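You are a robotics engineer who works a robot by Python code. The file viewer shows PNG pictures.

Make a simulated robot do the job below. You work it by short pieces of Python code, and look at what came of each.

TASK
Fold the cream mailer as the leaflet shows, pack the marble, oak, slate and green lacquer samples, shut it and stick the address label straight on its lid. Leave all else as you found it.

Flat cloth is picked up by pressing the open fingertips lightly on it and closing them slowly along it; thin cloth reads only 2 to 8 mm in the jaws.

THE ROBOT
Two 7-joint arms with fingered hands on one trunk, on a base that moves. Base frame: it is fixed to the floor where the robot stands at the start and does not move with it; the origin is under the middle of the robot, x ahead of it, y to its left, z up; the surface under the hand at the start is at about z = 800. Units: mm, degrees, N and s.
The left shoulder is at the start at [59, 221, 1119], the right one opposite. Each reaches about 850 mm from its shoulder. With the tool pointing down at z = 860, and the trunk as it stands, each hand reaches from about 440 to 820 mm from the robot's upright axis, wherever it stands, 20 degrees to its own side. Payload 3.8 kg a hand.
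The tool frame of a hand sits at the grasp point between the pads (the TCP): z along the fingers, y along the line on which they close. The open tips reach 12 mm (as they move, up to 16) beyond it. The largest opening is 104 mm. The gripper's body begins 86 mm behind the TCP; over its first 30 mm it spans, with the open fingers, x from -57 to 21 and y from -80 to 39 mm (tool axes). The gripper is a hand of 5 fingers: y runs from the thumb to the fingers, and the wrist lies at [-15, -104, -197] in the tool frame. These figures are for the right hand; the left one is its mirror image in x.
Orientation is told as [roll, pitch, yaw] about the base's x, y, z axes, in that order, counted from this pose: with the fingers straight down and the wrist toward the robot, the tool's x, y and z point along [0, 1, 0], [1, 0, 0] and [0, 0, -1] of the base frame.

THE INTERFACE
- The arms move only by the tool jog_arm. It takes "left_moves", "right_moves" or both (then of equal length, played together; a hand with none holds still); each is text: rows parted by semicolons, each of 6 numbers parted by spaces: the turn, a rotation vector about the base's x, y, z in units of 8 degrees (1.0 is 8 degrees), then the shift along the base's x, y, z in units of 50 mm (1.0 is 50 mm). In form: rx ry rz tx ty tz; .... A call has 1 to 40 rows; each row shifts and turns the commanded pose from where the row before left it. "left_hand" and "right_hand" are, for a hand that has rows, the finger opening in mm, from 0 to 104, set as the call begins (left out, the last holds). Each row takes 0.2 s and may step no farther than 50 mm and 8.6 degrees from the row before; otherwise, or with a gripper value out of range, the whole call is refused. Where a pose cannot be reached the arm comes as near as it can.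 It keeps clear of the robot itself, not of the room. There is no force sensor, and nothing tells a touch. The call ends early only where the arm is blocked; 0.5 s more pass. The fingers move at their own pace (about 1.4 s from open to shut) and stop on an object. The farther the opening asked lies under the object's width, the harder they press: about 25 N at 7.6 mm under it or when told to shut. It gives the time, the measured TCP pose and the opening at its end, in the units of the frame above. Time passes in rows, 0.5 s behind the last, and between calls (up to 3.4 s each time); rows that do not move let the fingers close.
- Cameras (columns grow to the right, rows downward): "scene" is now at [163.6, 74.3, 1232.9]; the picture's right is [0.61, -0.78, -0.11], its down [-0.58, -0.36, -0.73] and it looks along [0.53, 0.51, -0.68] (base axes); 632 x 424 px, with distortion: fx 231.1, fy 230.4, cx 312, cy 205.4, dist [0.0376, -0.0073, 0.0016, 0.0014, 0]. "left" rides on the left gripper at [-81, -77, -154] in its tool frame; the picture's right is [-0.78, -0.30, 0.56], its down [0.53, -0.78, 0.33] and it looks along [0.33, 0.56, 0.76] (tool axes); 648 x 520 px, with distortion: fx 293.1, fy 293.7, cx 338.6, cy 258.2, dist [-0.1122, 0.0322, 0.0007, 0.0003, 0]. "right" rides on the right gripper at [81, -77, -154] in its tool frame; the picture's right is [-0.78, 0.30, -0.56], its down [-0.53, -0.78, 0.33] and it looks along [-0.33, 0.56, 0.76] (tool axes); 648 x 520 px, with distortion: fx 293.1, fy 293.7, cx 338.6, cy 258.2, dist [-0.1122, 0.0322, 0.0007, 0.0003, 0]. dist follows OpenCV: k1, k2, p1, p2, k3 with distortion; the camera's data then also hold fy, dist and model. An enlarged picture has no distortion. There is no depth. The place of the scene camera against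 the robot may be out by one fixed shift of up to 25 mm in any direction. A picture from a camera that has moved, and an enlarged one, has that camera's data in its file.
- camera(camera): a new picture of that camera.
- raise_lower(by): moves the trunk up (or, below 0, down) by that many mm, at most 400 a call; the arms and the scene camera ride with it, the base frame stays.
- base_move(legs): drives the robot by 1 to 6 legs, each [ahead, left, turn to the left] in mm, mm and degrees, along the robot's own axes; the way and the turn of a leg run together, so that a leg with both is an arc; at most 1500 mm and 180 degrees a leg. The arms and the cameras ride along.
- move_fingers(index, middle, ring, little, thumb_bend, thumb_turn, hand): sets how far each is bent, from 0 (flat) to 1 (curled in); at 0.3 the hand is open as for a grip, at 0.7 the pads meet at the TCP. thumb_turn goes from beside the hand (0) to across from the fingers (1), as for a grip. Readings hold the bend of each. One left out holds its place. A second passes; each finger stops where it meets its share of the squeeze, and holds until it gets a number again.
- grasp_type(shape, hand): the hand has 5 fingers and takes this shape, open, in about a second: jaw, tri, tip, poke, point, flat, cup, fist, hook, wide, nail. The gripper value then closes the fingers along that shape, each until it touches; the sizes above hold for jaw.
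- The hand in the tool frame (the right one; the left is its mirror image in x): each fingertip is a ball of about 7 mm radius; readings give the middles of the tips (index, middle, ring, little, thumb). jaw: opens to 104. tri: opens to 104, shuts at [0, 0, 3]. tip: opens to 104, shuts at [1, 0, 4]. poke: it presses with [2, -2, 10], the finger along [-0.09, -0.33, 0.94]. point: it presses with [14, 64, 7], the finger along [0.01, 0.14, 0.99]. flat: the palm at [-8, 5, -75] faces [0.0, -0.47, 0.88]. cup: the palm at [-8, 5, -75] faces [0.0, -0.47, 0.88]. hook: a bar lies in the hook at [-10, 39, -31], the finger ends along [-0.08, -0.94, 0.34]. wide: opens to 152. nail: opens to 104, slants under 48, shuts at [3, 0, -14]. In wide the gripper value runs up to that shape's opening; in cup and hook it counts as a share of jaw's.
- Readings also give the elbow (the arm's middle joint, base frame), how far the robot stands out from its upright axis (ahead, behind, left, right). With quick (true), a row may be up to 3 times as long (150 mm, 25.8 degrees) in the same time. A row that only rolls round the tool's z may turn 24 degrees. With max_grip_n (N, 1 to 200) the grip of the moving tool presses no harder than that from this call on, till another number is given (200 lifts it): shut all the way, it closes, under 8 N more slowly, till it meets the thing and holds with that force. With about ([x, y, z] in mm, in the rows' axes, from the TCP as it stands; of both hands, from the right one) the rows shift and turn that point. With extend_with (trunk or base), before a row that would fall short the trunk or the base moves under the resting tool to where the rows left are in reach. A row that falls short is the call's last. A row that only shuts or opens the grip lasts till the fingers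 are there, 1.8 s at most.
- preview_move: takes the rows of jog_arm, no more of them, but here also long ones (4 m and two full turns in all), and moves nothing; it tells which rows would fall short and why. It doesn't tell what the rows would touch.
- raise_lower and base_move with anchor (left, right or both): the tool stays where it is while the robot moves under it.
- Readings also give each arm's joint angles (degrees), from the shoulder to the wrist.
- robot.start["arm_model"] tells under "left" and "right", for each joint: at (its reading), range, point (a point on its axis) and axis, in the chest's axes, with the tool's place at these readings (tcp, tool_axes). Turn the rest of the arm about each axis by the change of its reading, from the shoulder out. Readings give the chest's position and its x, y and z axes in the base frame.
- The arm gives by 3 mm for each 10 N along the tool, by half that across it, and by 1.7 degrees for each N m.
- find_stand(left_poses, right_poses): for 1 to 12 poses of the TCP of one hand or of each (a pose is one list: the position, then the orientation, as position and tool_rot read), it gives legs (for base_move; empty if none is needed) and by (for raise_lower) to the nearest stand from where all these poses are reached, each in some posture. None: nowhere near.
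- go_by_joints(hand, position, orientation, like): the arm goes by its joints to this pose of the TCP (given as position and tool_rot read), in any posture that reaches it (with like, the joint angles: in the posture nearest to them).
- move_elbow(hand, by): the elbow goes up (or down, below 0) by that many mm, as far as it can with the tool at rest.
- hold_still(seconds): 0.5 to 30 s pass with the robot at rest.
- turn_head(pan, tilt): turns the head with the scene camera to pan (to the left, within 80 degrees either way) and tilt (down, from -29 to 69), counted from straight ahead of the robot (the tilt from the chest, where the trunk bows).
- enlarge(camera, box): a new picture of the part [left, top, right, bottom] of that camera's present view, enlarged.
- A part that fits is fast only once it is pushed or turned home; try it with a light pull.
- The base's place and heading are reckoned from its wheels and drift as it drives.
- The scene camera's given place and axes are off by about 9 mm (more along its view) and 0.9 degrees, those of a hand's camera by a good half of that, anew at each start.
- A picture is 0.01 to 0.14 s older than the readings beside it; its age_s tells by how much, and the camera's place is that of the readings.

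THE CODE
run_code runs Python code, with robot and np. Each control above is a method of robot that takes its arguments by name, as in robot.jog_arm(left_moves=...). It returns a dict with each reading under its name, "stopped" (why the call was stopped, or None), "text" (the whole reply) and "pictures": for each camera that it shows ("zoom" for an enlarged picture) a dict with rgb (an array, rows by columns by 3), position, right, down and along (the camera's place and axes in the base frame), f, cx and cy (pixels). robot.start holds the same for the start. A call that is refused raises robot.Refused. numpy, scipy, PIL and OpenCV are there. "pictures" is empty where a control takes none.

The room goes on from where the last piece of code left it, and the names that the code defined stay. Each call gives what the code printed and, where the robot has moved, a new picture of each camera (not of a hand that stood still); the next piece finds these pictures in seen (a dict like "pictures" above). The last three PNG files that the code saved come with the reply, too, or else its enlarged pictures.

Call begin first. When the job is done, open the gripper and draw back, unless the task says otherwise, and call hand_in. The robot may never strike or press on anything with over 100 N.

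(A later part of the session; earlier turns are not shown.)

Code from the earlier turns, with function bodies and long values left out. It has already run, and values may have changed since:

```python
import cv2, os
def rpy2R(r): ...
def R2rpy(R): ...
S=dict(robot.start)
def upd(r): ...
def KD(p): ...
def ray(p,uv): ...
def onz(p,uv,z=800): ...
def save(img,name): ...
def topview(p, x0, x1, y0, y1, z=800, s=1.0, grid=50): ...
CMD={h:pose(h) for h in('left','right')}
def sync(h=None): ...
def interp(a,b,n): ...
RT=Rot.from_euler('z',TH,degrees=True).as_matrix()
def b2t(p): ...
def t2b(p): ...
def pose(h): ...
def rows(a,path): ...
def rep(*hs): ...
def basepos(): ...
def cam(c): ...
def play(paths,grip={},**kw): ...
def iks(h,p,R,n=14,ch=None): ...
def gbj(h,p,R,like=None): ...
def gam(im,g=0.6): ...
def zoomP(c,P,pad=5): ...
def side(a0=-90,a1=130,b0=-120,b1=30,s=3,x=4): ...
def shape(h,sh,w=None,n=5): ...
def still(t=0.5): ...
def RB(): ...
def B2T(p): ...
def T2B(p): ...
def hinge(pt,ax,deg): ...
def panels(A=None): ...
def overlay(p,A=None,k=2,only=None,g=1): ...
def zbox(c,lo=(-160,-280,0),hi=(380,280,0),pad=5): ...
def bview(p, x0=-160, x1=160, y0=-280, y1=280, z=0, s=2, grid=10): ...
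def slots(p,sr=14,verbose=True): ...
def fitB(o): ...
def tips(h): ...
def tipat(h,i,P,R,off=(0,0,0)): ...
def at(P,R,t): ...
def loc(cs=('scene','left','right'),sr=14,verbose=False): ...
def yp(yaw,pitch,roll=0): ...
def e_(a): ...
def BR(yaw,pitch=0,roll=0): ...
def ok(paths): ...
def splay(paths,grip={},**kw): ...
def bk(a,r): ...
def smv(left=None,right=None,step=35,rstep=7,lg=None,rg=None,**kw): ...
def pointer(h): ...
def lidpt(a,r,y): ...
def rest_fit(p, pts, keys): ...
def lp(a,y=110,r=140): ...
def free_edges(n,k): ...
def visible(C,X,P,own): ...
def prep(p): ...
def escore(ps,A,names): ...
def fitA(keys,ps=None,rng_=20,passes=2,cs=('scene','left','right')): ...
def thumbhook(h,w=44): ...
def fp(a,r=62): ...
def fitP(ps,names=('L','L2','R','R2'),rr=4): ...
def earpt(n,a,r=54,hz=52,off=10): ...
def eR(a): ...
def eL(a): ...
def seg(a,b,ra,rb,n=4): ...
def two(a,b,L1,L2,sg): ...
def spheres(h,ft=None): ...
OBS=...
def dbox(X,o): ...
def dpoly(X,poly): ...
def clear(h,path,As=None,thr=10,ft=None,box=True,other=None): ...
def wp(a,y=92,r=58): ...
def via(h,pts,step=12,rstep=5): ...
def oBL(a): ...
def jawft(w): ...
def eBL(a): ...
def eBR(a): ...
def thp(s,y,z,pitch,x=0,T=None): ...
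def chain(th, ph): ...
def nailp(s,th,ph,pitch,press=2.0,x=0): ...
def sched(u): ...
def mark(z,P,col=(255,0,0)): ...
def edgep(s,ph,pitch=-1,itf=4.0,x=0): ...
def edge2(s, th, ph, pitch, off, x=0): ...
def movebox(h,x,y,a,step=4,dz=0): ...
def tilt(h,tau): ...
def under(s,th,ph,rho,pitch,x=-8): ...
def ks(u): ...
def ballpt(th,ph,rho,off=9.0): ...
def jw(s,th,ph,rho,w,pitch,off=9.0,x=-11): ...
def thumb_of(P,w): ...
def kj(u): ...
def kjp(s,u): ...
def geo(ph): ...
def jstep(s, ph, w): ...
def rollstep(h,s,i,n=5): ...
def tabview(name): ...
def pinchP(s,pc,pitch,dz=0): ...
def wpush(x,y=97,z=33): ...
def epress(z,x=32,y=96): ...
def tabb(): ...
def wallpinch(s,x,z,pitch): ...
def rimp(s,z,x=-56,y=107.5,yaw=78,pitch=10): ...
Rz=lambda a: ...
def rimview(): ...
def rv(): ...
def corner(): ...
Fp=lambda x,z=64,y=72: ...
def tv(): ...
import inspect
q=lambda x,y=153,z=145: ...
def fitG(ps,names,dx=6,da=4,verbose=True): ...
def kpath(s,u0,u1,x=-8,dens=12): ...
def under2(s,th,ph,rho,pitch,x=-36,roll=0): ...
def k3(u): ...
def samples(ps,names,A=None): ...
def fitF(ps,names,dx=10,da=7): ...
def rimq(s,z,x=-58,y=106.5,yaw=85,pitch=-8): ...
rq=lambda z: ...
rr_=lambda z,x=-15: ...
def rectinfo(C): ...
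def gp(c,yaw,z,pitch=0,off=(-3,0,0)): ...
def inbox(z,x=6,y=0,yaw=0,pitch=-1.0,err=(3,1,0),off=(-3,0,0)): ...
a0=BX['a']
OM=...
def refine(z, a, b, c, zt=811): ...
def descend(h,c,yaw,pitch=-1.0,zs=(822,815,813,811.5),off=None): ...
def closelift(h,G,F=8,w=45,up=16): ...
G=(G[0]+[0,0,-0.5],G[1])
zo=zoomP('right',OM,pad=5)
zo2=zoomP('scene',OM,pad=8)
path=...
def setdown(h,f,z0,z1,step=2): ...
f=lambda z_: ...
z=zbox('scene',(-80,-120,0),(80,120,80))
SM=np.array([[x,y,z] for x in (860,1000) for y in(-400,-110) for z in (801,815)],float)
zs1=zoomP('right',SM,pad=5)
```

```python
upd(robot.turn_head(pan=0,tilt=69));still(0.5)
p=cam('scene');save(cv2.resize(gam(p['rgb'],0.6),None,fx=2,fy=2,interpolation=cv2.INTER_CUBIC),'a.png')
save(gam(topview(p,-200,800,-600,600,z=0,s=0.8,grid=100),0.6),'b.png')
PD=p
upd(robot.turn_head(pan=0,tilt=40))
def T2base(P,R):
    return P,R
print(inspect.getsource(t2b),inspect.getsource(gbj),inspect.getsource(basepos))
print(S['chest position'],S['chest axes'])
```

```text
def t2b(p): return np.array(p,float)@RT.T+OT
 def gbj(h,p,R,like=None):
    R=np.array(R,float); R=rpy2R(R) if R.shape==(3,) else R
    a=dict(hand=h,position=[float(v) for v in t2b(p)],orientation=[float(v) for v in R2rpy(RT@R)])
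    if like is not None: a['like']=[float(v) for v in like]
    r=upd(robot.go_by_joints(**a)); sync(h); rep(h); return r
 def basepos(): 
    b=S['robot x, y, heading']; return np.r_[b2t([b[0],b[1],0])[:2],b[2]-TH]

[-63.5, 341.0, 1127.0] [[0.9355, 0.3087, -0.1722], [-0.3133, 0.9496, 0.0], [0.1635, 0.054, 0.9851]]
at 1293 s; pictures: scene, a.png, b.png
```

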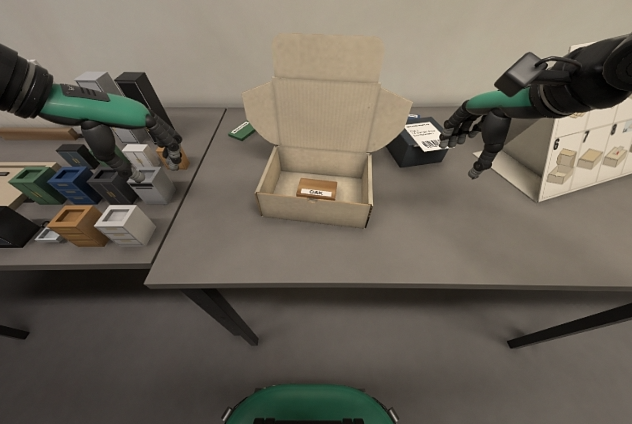

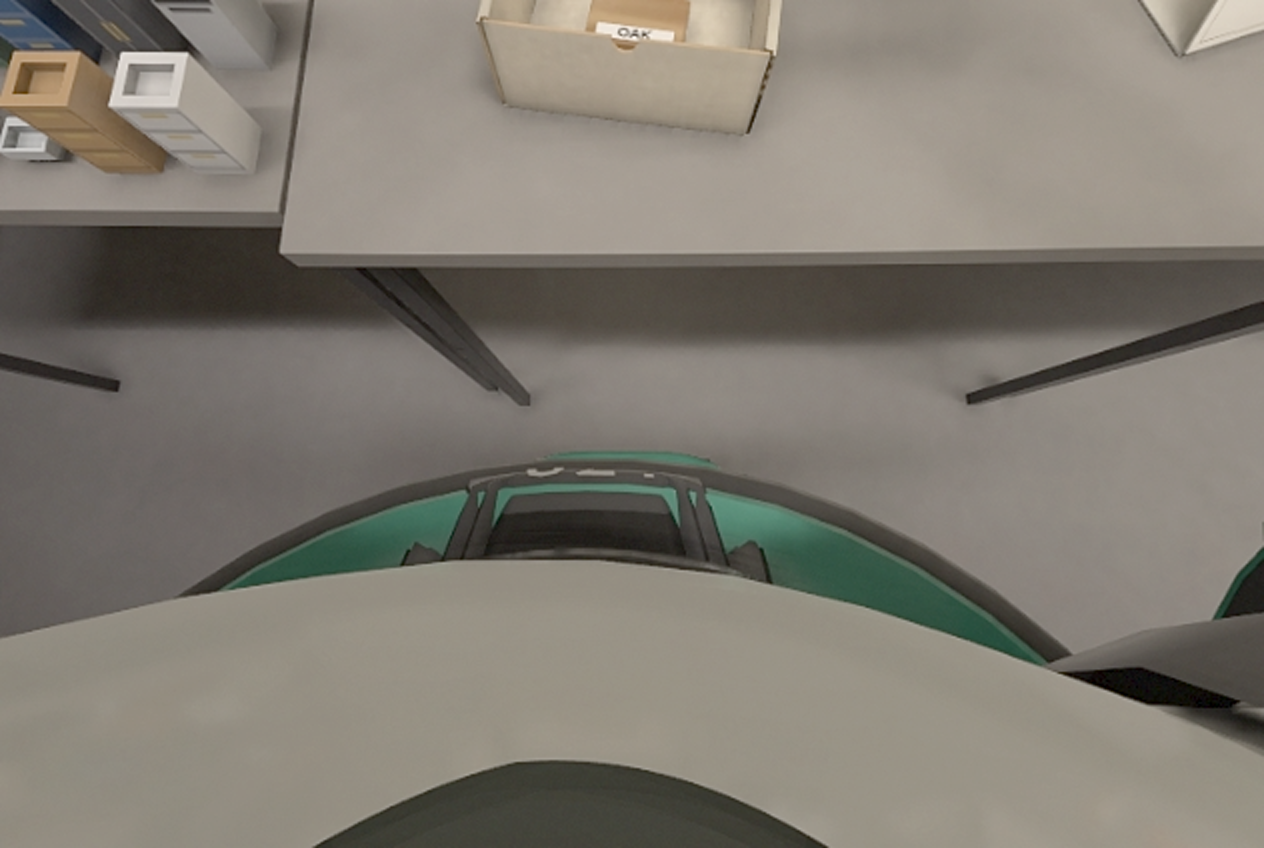

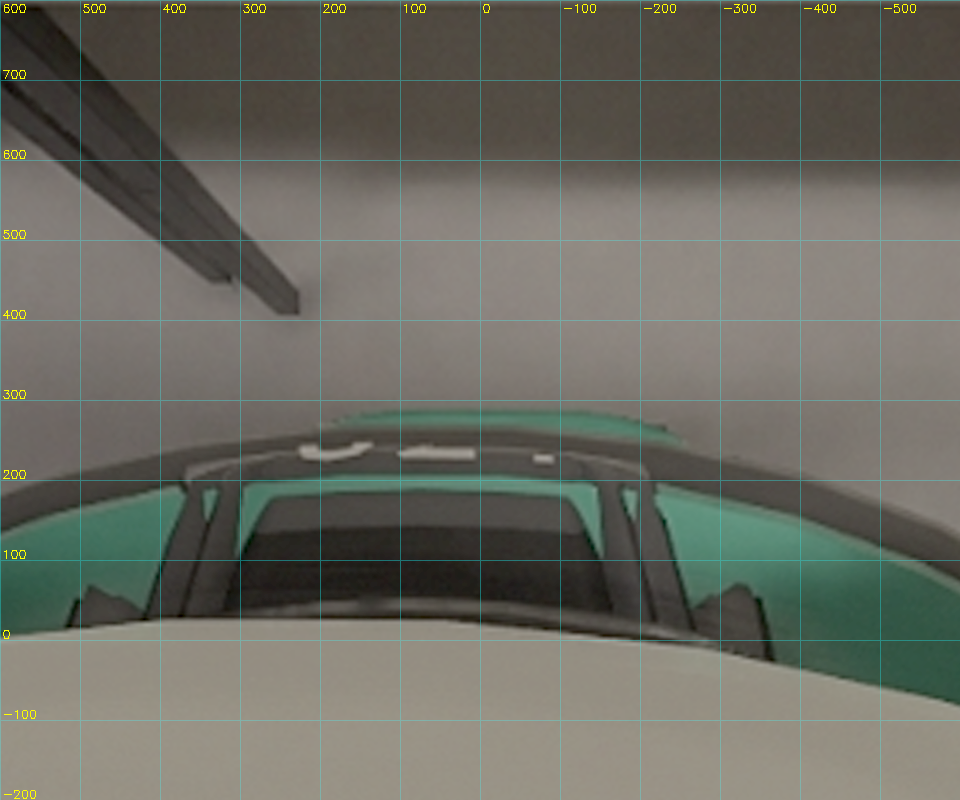

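```python
smv(left=(np.array([440,310,990.]),rpy2R([0,0,-30])),right=(np.array([490,-240,950.]),rpy2R([0,0,20])))
r=upd(robot.base_move(legs=[[90,-96,0]]));print(r['stopped']);sync();print(basepos());rep()
print(b2t(S['left_elbow']).round(0),b2t(S['right_elbow']).round(0))
ps=[cam(c) for c in ['scene','left','right']]
for p,n in zip(ps,'abc'): save(overlay(p,g=0.8),n+'.png')
```

```text
left [443.4 311.7 988.7] [  0.1  -0.3 -30. ] err [ 3.4  1.7 -1.3] [-0.1 -0.3  0. ] w 37.0 q [ 48 113 -34 128 113 -47  -8]
right [ 497.1 -235.5  946.1] [-0.4 -0.1 20. ] err [ 7.1  4.5 -3.9] [-0.3 -0.2 -0. ] w 69.0 q [ 91  79 -76 129  72 -64  34]
None
[ 117.1 -105.4   -0.3]
left [530.  218.  987.5] [  0.1  -0.4 -30.1] err [0. 0. 0.] [0. 0. 0.] w 37.0 q [ 48 113 -34 128 113 -47  -8]
right [ 583.7 -329.5  948.7] [-0.5 -0.3 19.8] err [0. 0. 0.] [0. 0. 0.] w 69.0 q [ 91  79 -76 129  72 -64  34]
[ 138.  387. 1212.] [ 260. -611. 1114.]
at 1296 s; pictures: scene, right, left, a.png, b.png, c.png
```

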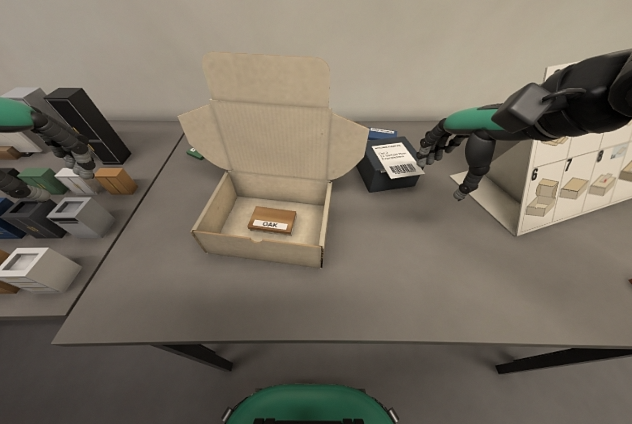

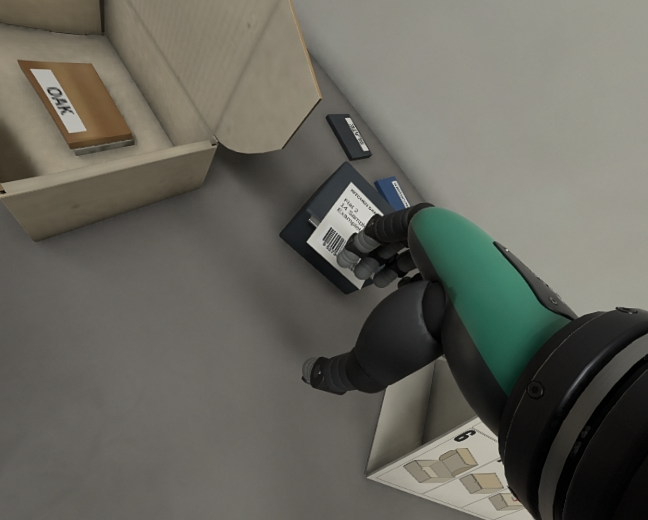

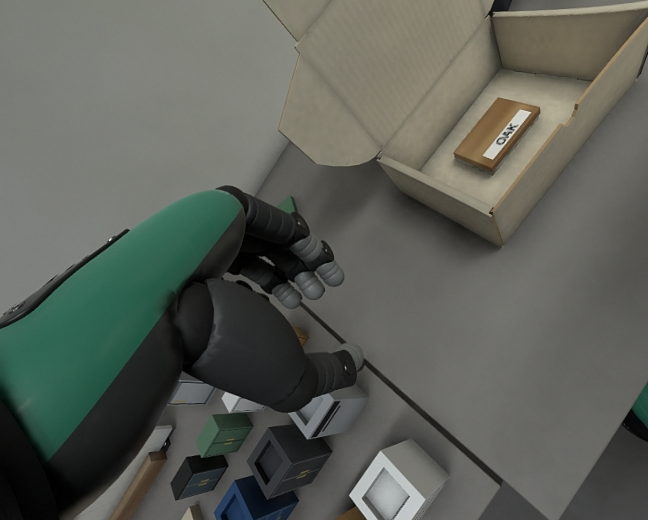

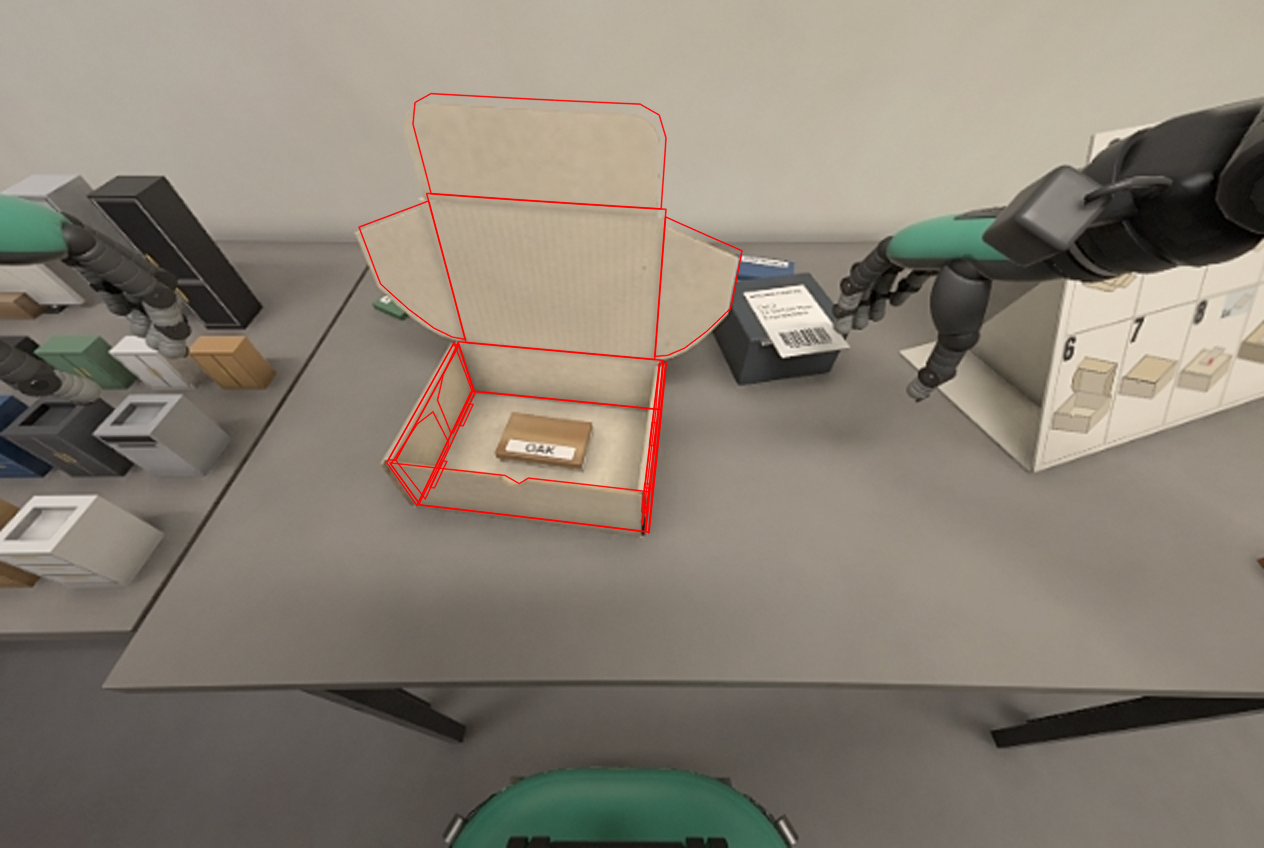

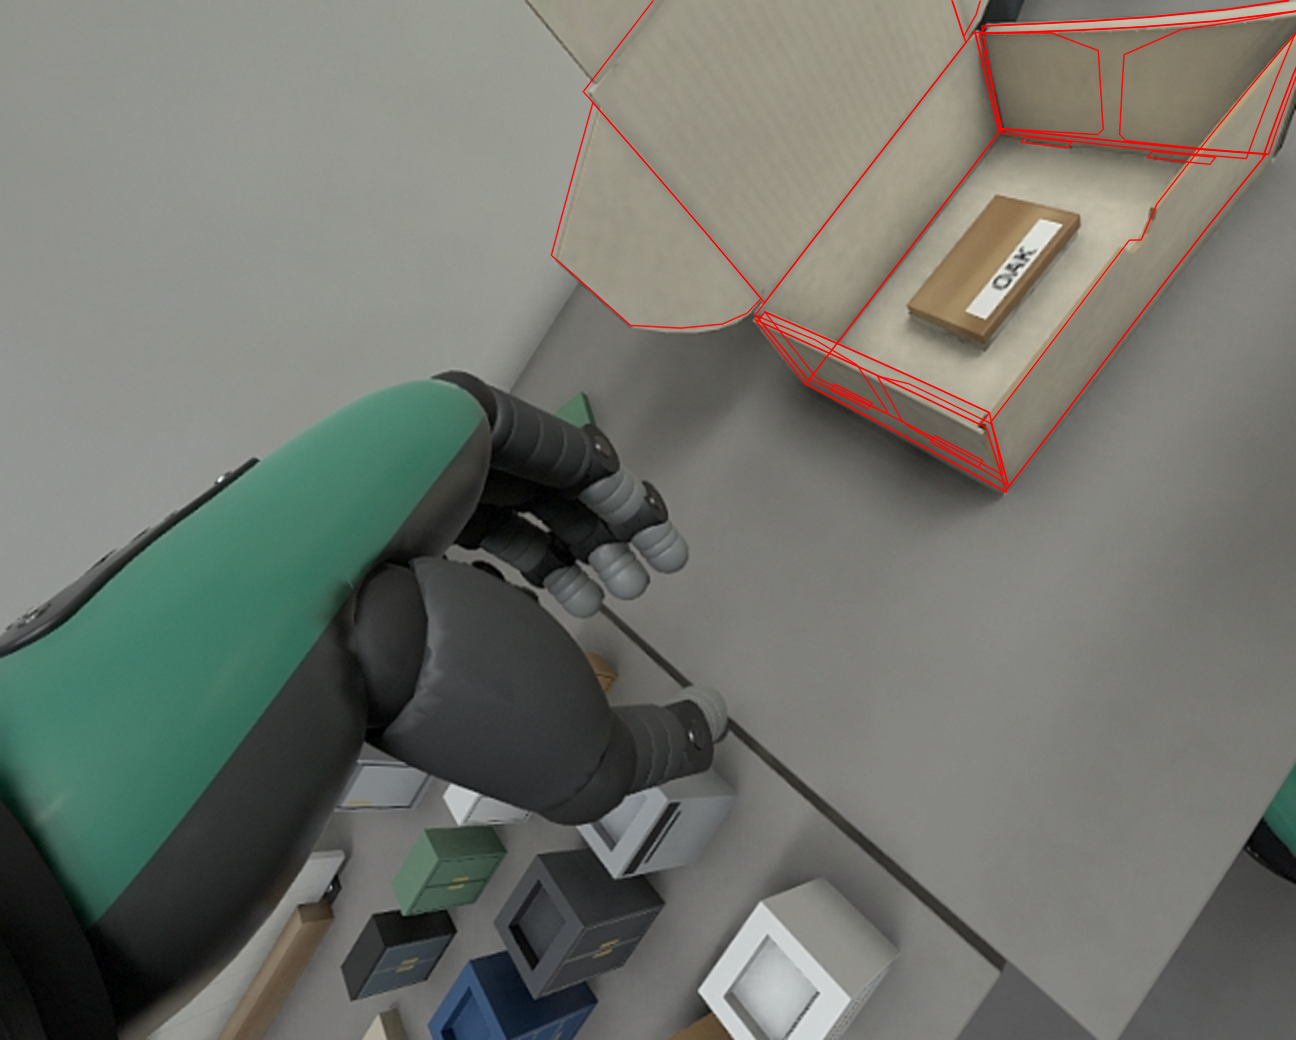

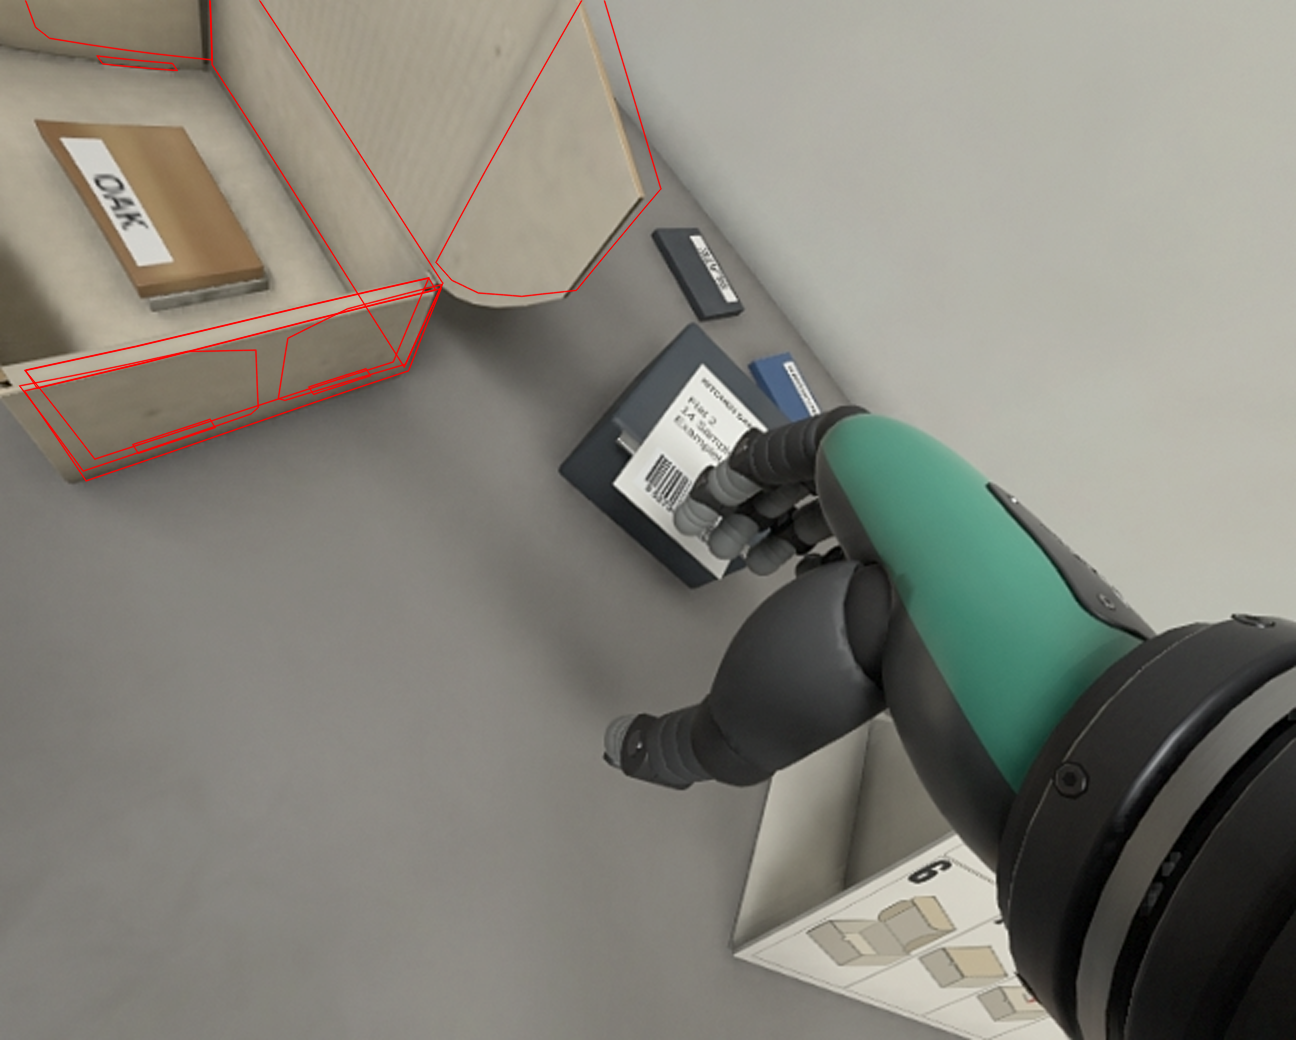

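```python
SM=np.array([[x,y,z] for x in (880,980) for y in(-250,-120) for z in (801,815)],float)
zs1=zoomP('right',SM,pad=5);save(gam(zs1['rgb'],0.7),'a.png')
save(topview(zs1,860,1000,-270,-100,z=811,s=4,grid=20),'b.png')
def stand(h,poses):
    L=[[float(v) for v in t2b(p)]+[float(v) for v in R2rpy(RT@R)] for p,R in poses]
    r=robot.find_stand(**{h+'_poses':L});print(r['text'][:400]);return r
stand('right',[gp((930,-182),0,812,-1),gp((930,-182),0,900,-1)])
d=ray(ps[0],np.array([[546,66.5]]))[0];o=ps[0]['position']
for x in (600,630,660,690): print((o+d*(x-o[0])/d[0]).round(0))
```

```text
legs: [[150.0, 0.0, 0.0]]
by: -100.0
[ 600. -384. 1102.]
[ 630. -410. 1092.]
[ 660. -437. 1081.]
[ 690. -464. 1070.]
at 1296 s; pictures: scene, a.png, b.png
```

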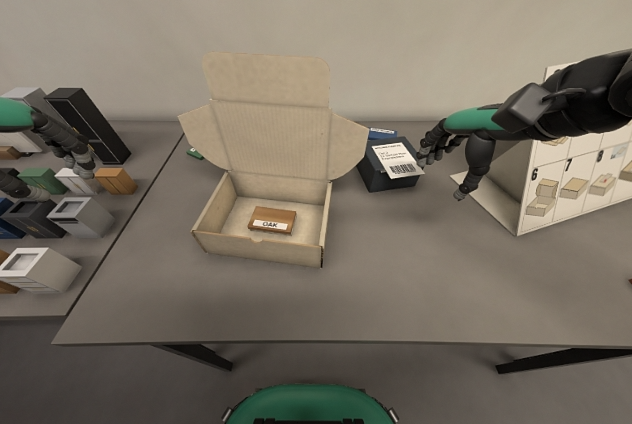

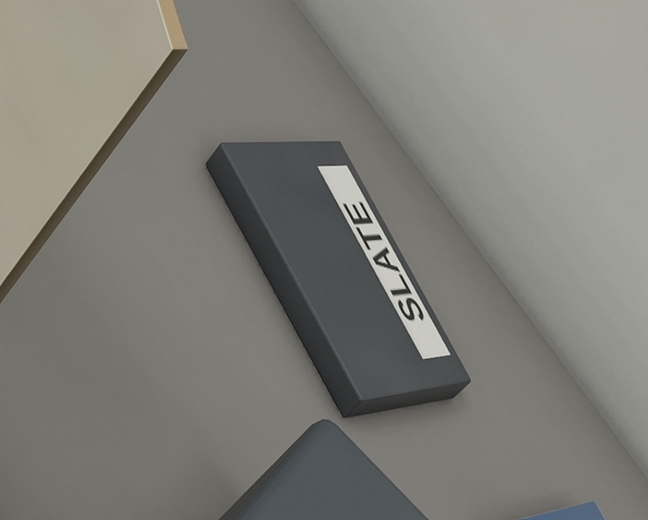

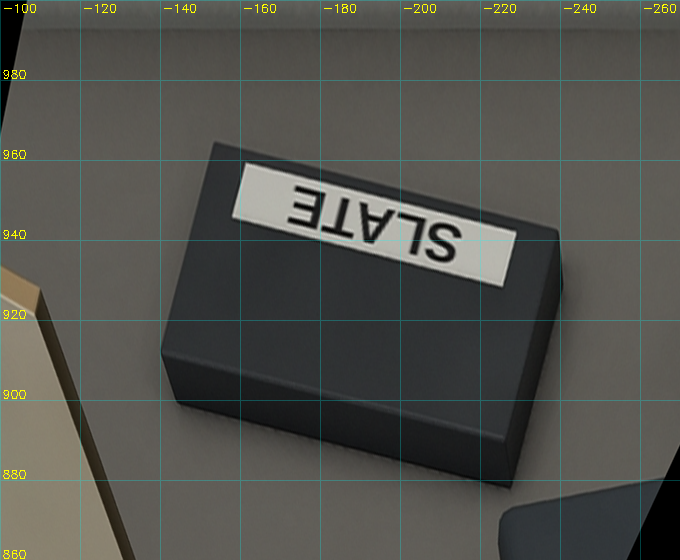

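```python
d=ray(PD,np.array([[310,229]]))[0];o=PD['position'];print(o.round(0),[(o+d*(z_-o[2])/d[2]).round(0) for z_ in (1100,800,770)])
smv(left=(np.array([480,260,990.]),rpy2R([0,0,-30])),right=(np.array([540,-320,950.]),rpy2R([0,0,10])))
r=upd(robot.base_move(legs=[[48,0,0]]));print(r['stopped']);sync();print(basepos());rep()
cs_=(927,-190);ys=-14.3
path=via('right',[gp((700,-345),10,935,-8),gp((810,-330),5,925,-8),gp((900,-235),-8,900,-4),gp(cs_,ys,860,-1),gp(cs_,ys,811,-1)],step=15,rstep=5)
OBS['wall']=([1057,0,1000],[50,1500,500],0);OBS['blue']=([930,-330,806],[30,47,5],0)
clear('right',path,thr=25)
print(robot.preview_move(right_moves=rows(CMD['right'],path))['text'])
```

```text
[ 157.  -23. 1168.] [array([ 163.,  -23., 1100.]), array([192., -19., 800.]), array([195., -18., 770.])]
left [480.3 258.3 990.2] [ -0.    0.3 -30.2] err [ 0.3 -1.7  0.2] [ 0.2  0.3 -0.2] w 37.2 q [ 61 125 -50 131 125 -47 -25]
right [ 540.9 -321.8  949.4] [0.2 0.  9.9] err [ 0.9 -1.8 -0.6] [ 0.2  0.  -0.1] w 69.0 q [ 90  82 -74 140  66 -70  52]
None
[ 163.1 -109.     0. ]
left [530.3 257.6 989.8] [  0.    0.5 -30.1] err [0. 0. 0.] [0. 0. 0.] w 37.2 q [ 61 125 -50 131 125 -47 -25]
right [ 590.1 -322.3  949.1] [0.2 0.1 9.9] err [0. 0. 0.] [0. 0. 0.] w 69.0 q [ 90  82 -74 140  66 -70  52]
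clear right {'thumb/table': (-2, 33), 'index/table': (-1, 33), 'middle/table': (0, 33), 'ring/table': (4, 33), 'little/table': (15, 33), 'thumb/disp': (19, 19), 'index/wall': (19, 29), 'thumb/label': (23, 17), 'middle/wall': (24, 33)}
every row is in reach
right fingertips at the last pose, as now bent (base frame): [[864.0, 464.0, 808.0], [865.0, 447.0, 809.0], [867.0, 431.0, 812.0], [867.0, 416.0, 824.0], [782.0, 452.0, 807.0]]
at 1299 s; pictures: scene, right, left
```

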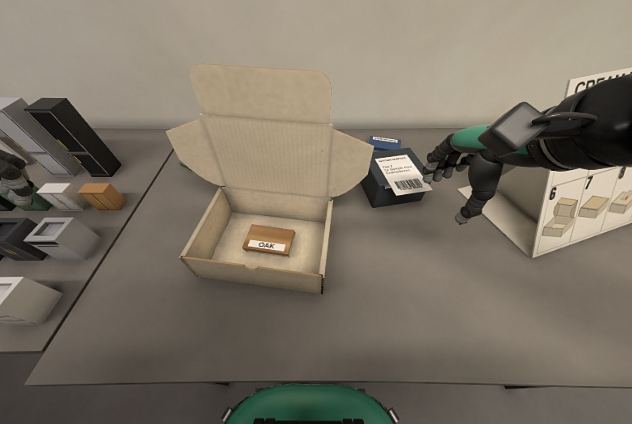

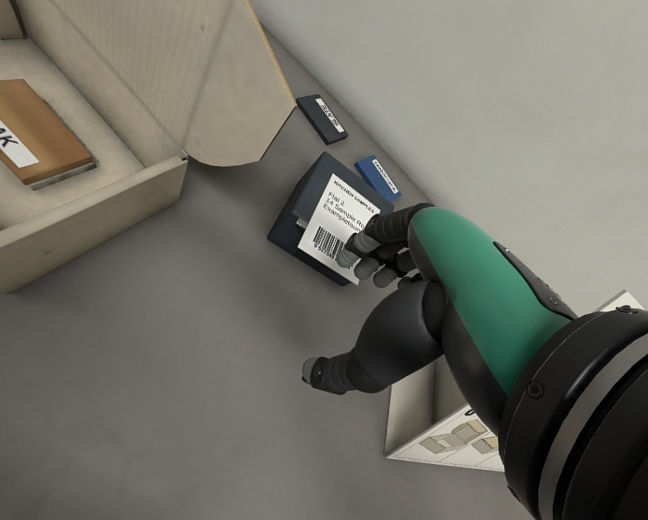

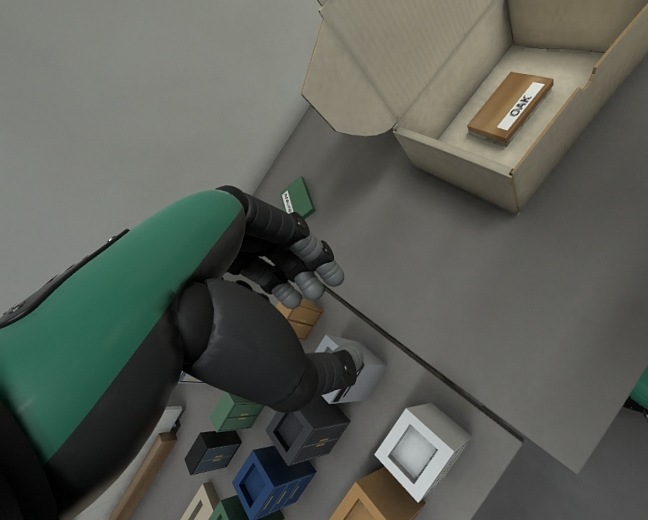

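```python
def fore(h):
    p,R=pose(h);W=p+R@np.array([-15 if h=='right' else 15,-104,-197]);E=b2t(S[h+'_elbow'])
    X=np.linspace(E,W,15);P=panels()
    d={n:round(float(dpoly(T2B(X),P[n]).min())) for n in('lid','tuck','DL','DR')}
    print('elbow',E.round(0),'wrist',W.round(0),d)
path=via('right',[gp((700,-345),10,938,-8),gp((810,-330),5,932,-8),gp((895,-250),-8,915,-4)],step=15,rstep=5)
splay({'right':path[:10]});fore('right')
splay({'right':path[10:]});fore('right')
```

```text
right [ 723.6 -337.6  936.1] [-0.1 -7.8  9.1] err [-3.4  0.7 -0.4] [-0.1  0.2  0.3] w 69.0 q [ 86  68 -75 116  56 -60  45]
elbow [ 352. -592. 1093.] wrist [ 598. -373. 1117.] {'lid': 249, 'tuck': 241, 'DL': 443, 'DR': 204}
right [ 892.9 -246.6  914.7] [ 0.2 -3.8 -7.6] err [-2.5  0.5 -0.3] [0.2 0.2 0.4] w 69.0 q [ 92  24 -79  63  50 -66  52]
elbow [ 496. -426. 1089.] wrist [ 775. -247. 1104.] {'lid': 156, 'tuck': 138, 'DL': 317, 'DR': 136}
at 1305 s; pictures: scene, right
```

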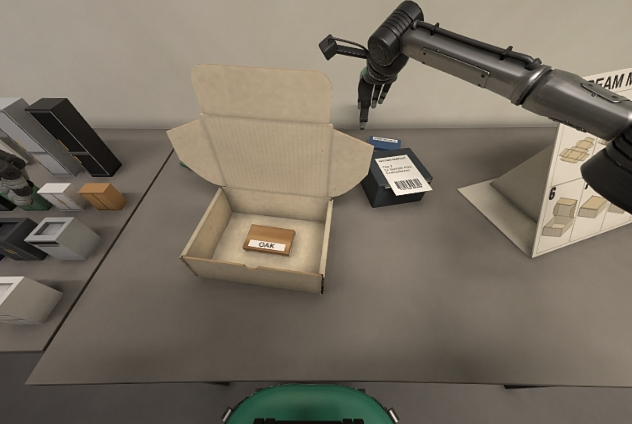

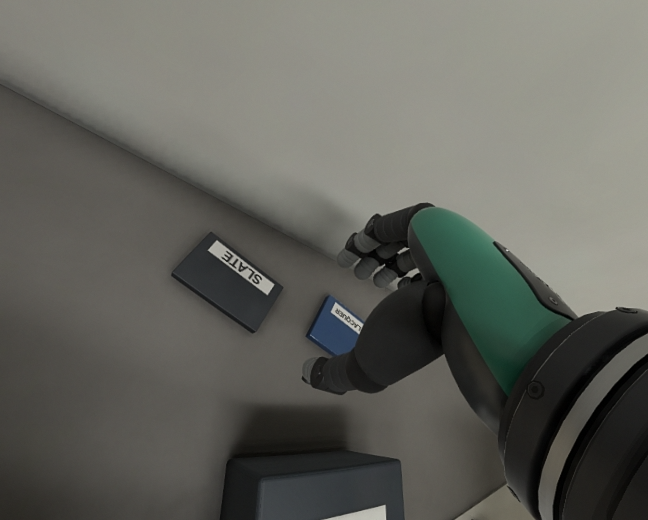

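```python
p=cam('right')
print('back edge',onz(p,np.array([(100,140),(300,243)],float),801).round(0))
zs1=zoomP('right',SM,pad=2);save(gam(zs1['rgb'],0.7),'a.png')
save(gam(topview(zs1,860,1020,-270,-110,z=811,s=4,grid=20),0.7),'b.png')
path=via('right',[gp(cs_,ys,870,-1),gp(cs_,ys,845,-1)],step=10,rstep=4)
splay({'right':path},{'right':70});fore('right');print(tips('right').round(1))
```

```text
back edge [[1010.  -26.  801.]
 [1012. -247.  801.]]
right [ 926.5 -188.   844.7] [ -0.   -1.  -14.2] err [-1.2 -0.9 -0.3] [-0.  -0.   0.1] w 70.8 q [ 90  -4 -79  20  48 -57  48]
elbow [ 506. -282. 1076.] wrist [ 819. -176. 1040.] {'lid': 77, 'tuck': 74, 'DL': 254, 'DR': 60}
[[ 969.3 -192.2  841.3]
 [ 965.3 -209.   842.1]
 [ 960.  -224.3  845.5]
 [ 956.7 -239.2  858.1]
 [ 885.8 -177.7  840.5]]
at 1308 s; pictures: scene, right, a.png, b.png
```

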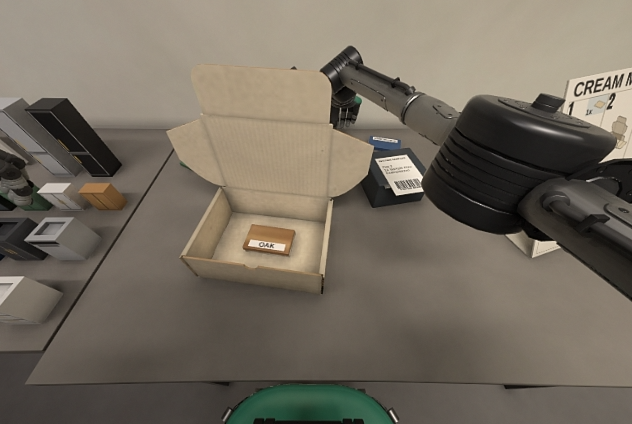

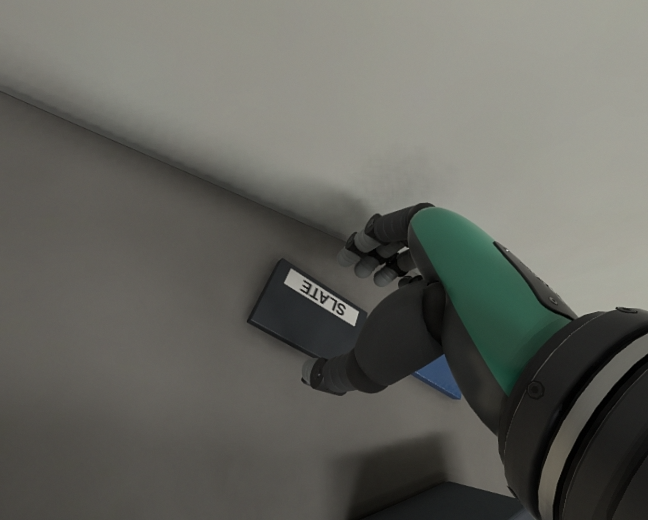

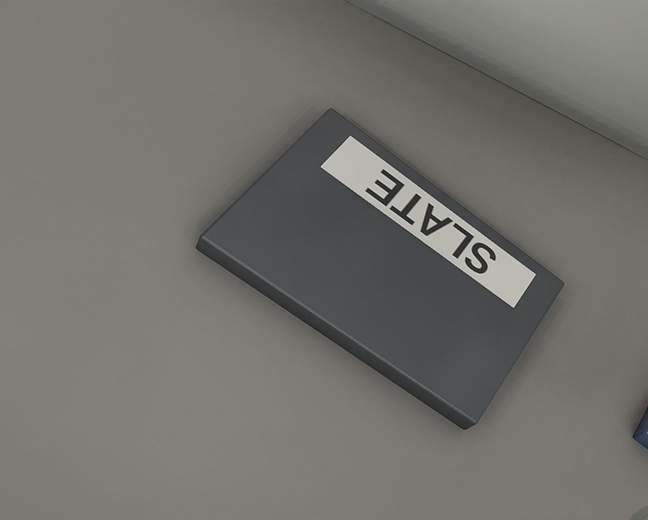

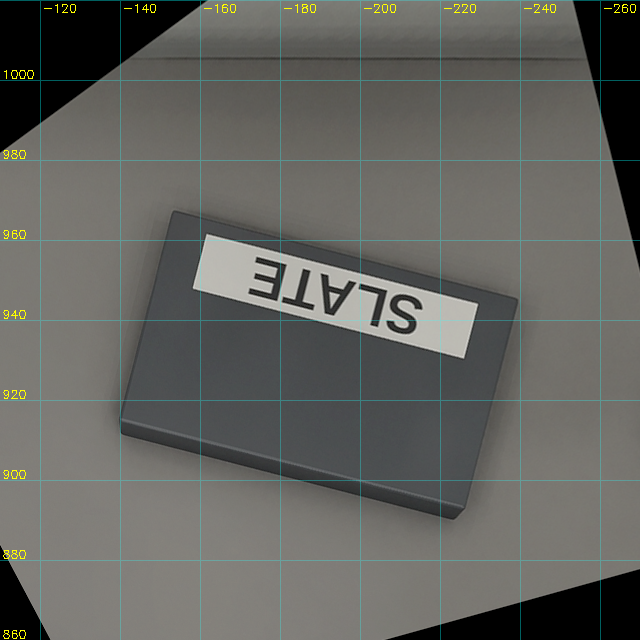

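```python
r=upd(robot.base_move(legs=[[27,-35,0]],anchor='right'));print(r['stopped']);sync();print(basepos());rep();fore('right')
zs1=zoomP('right',SM,pad=2);save(gam(topview(zs1,860,1020,-270,-110,z=811,s=4,grid=20),0.7),'b.png')
print(tips('right').round(1))
```

```text
None
[ 193.  -145.8   -0.1]
left [552.6 224.  990.5] [  0.    0.2 -30. ] err [0. 0. 0.] [0. 0. 0.] w 37.2 q [ 61 125 -50 131 125 -47 -25]
right [ 924.9 -185.   845.5] [ -0.1  -1.2 -14.2] err [0. 0. 0.] [0. 0. 0.] w 70.8 q [ 88   1 -80  38  44 -64  59]
elbow [ 538. -341. 1067.] wrist [ 816. -173. 1040.] {'lid': 96, 'tuck': 95, 'DL': 253, 'DR': 71}
[[ 967.6 -189.2  842.3]
 [ 963.7 -206.1  843.1]
 [ 958.4 -221.3  846.5]
 [ 955.  -236.2  859.2]
 [ 884.2 -174.7  841.1]]
at 1309 s; pictures: scene, left, b.png
```

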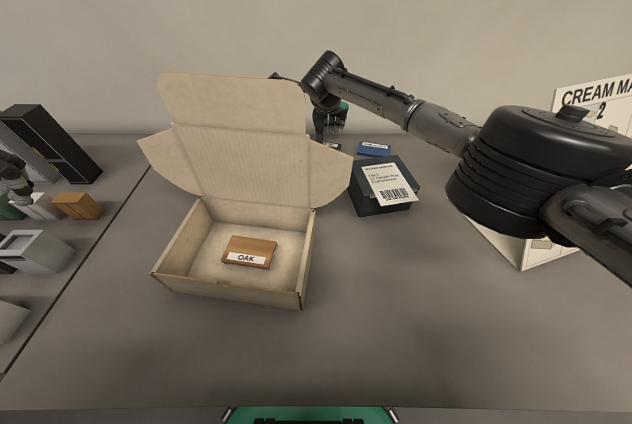

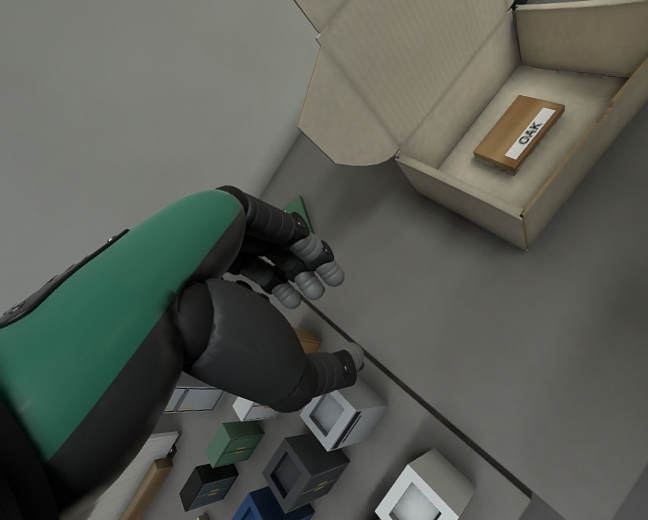

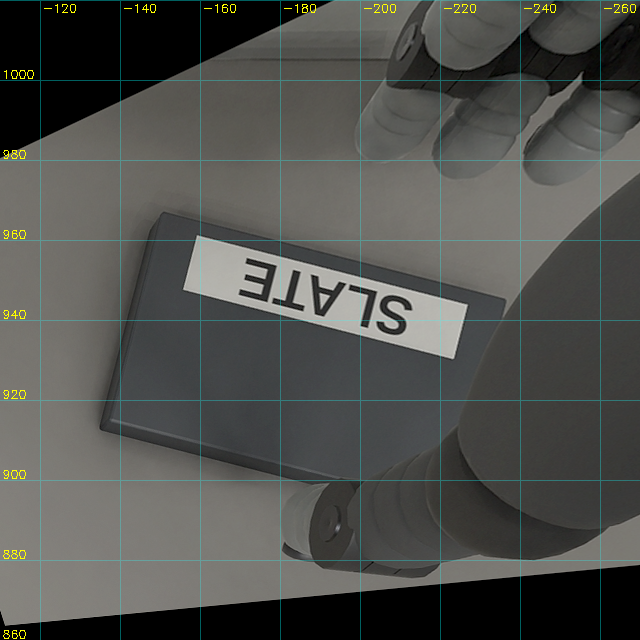

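```python
cs_=(929.8,-187.0)
G=descend('right',cs_,ys,zs=(824,816,813,811.5,810),off=(-1.5,0,0));fore('right')
zs1=zoomP('right',SM,pad=2);save(gam(zs1['rgb'],0.7),'a.png');print(tips('right').round(1))
```

```text
right [ 931.4 -186.2  822.4] [ -0.1  -1.2 -14.2] err [ 1.3 -0.7 -1.6] [-0.1 -0.2  0.1] w 70.8 q [ 87  -2 -80  31  43 -60  57]
[819.2 820.  823.4 818. ]
right [ 930.2 -185.2  814.7] [ -0.1  -1.  -14.2] err [ 1.3 -0.3 -1.3] [-0.1  0.   0.1] w 70.8 q [ 86  -2 -80  31  43 -60  57]
[811.3 812.2 815.6 810.5]
right [ 930.3 -185.4  812. ] [ -0.1  -1.  -14.2] err [ 1.4 -0.6 -1. ] [-0.1  0.   0.1] w 70.8 q [ 86  -3 -80  30  43 -59  57]
[808.6 809.5 812.9 807.8]
right [ 928.9 -186.1  810.9] [  0.   -0.8 -14.3] err [ 0.  -1.3 -0.6] [0.  0.2 0. ] w 67.3 q [ 86  -3 -80  29  43 -59  57]
[807.4 808.2 811.6 807.6]
right [ 928.9 -185.9  811.4] [ -0.   -0.7 -14.3] err [ 0.  -1.   1.4] [0.1 0.3 0. ] w 70.4 q [ 86  -3 -80  29  43 -59  56]
[807.8 808.6 812.  808.3]
elbow [ 531. -319. 1059.] wrist [ 822. -174. 1007.] {'lid': 88, 'tuck': 91, 'DL': 256, 'DR': 50}
[[ 971.6 -190.2  807.8]
 [ 967.6 -207.   808.6]
 [ 962.4 -222.3  812. ]
 [ 959.  -237.2  824.6]
 [ 886.9 -175.2  808.3]]
at 1315 s; pictures: scene, right, a.png
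```

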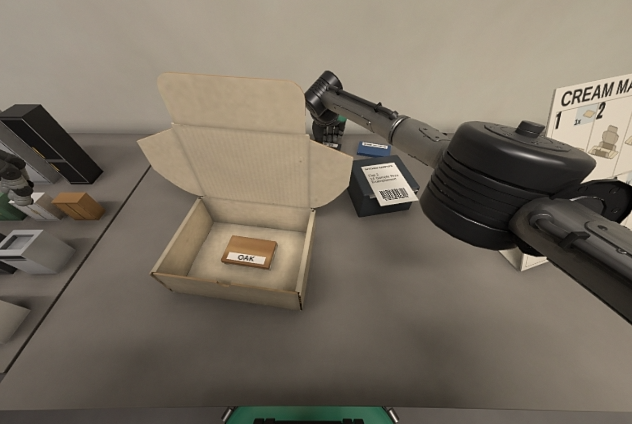

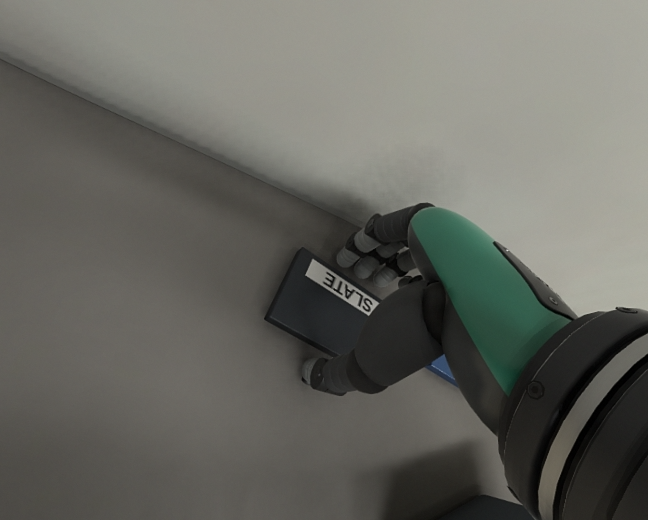

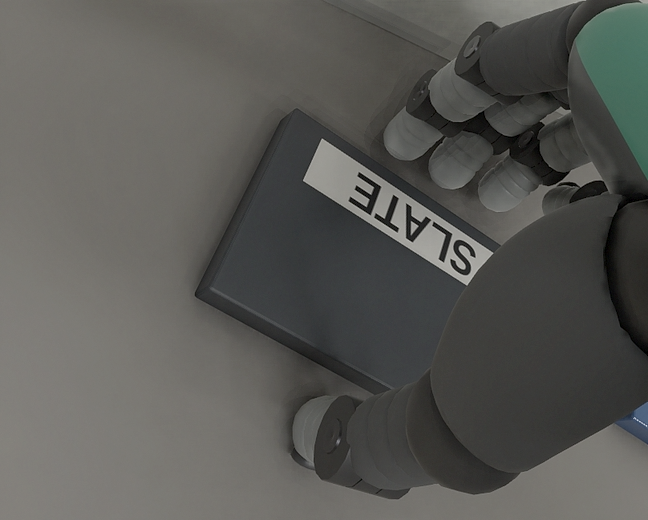

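```python
closelift('right',G)
z1=zoomP('right',SM+[0,0,10],pad=2);save(gam(z1['rgb'],0.7),'a.png')
still(2.5);rep('right')
z2=zoomP('right',SM+[0,0,10],pad=2);save(gam(z2['rgb'],0.7),'b.png')
ps=[cam(c) for c in ['scene','left']]
fitF(ps,('F','R','L','R1','L1','B'),dx=6,da=2)
save(overlay(ps[1]),'c.png')
```

```text
right [ 928.6 -185.3  812.4] [  0.1  -0.7 -14.2] err [-0.3 -0.4  2.4] [0.2 0.3 0.1] w 48.0 q [ 86  -3 -80  29  43 -59  57]
[[957.3, -186.1, 808.9], [953.2, -203.3, 808.1], [948.8, -218.4, 812.4], [890.9, -176.2, 808.7]]
right [ 931.2 -186.9  823.7] [ -0.2  -0.9 -14.2] err [ 2.3 -2.  -2.3] [-0.2  0.1  0.1] w 47.9 q [ 87  -2 -80  32  43 -61  57]
right [ 929.9 -185.9  825.3] [ -0.2  -0.9 -14.2] err [ 1.  -1.  -0.7] [-0.2  0.1  0.1] w 47.9 q [ 87  -2 -80  32  43 -61  57]
right [ 929.9 -185.8  825.3] [ -0.2  -0.9 -14.2] err [ 1.  -0.9 -0.7] [-0.2  0.1  0.1] w 47.9 q [ 87  -2 -80  32  43 -61  57]
box {'x': 587.5, 'y': -35.0, 'a': -8.2, 'z': 804.2} 91
at 1323 s; pictures: scene, right, a.png, b.png, c.png
```

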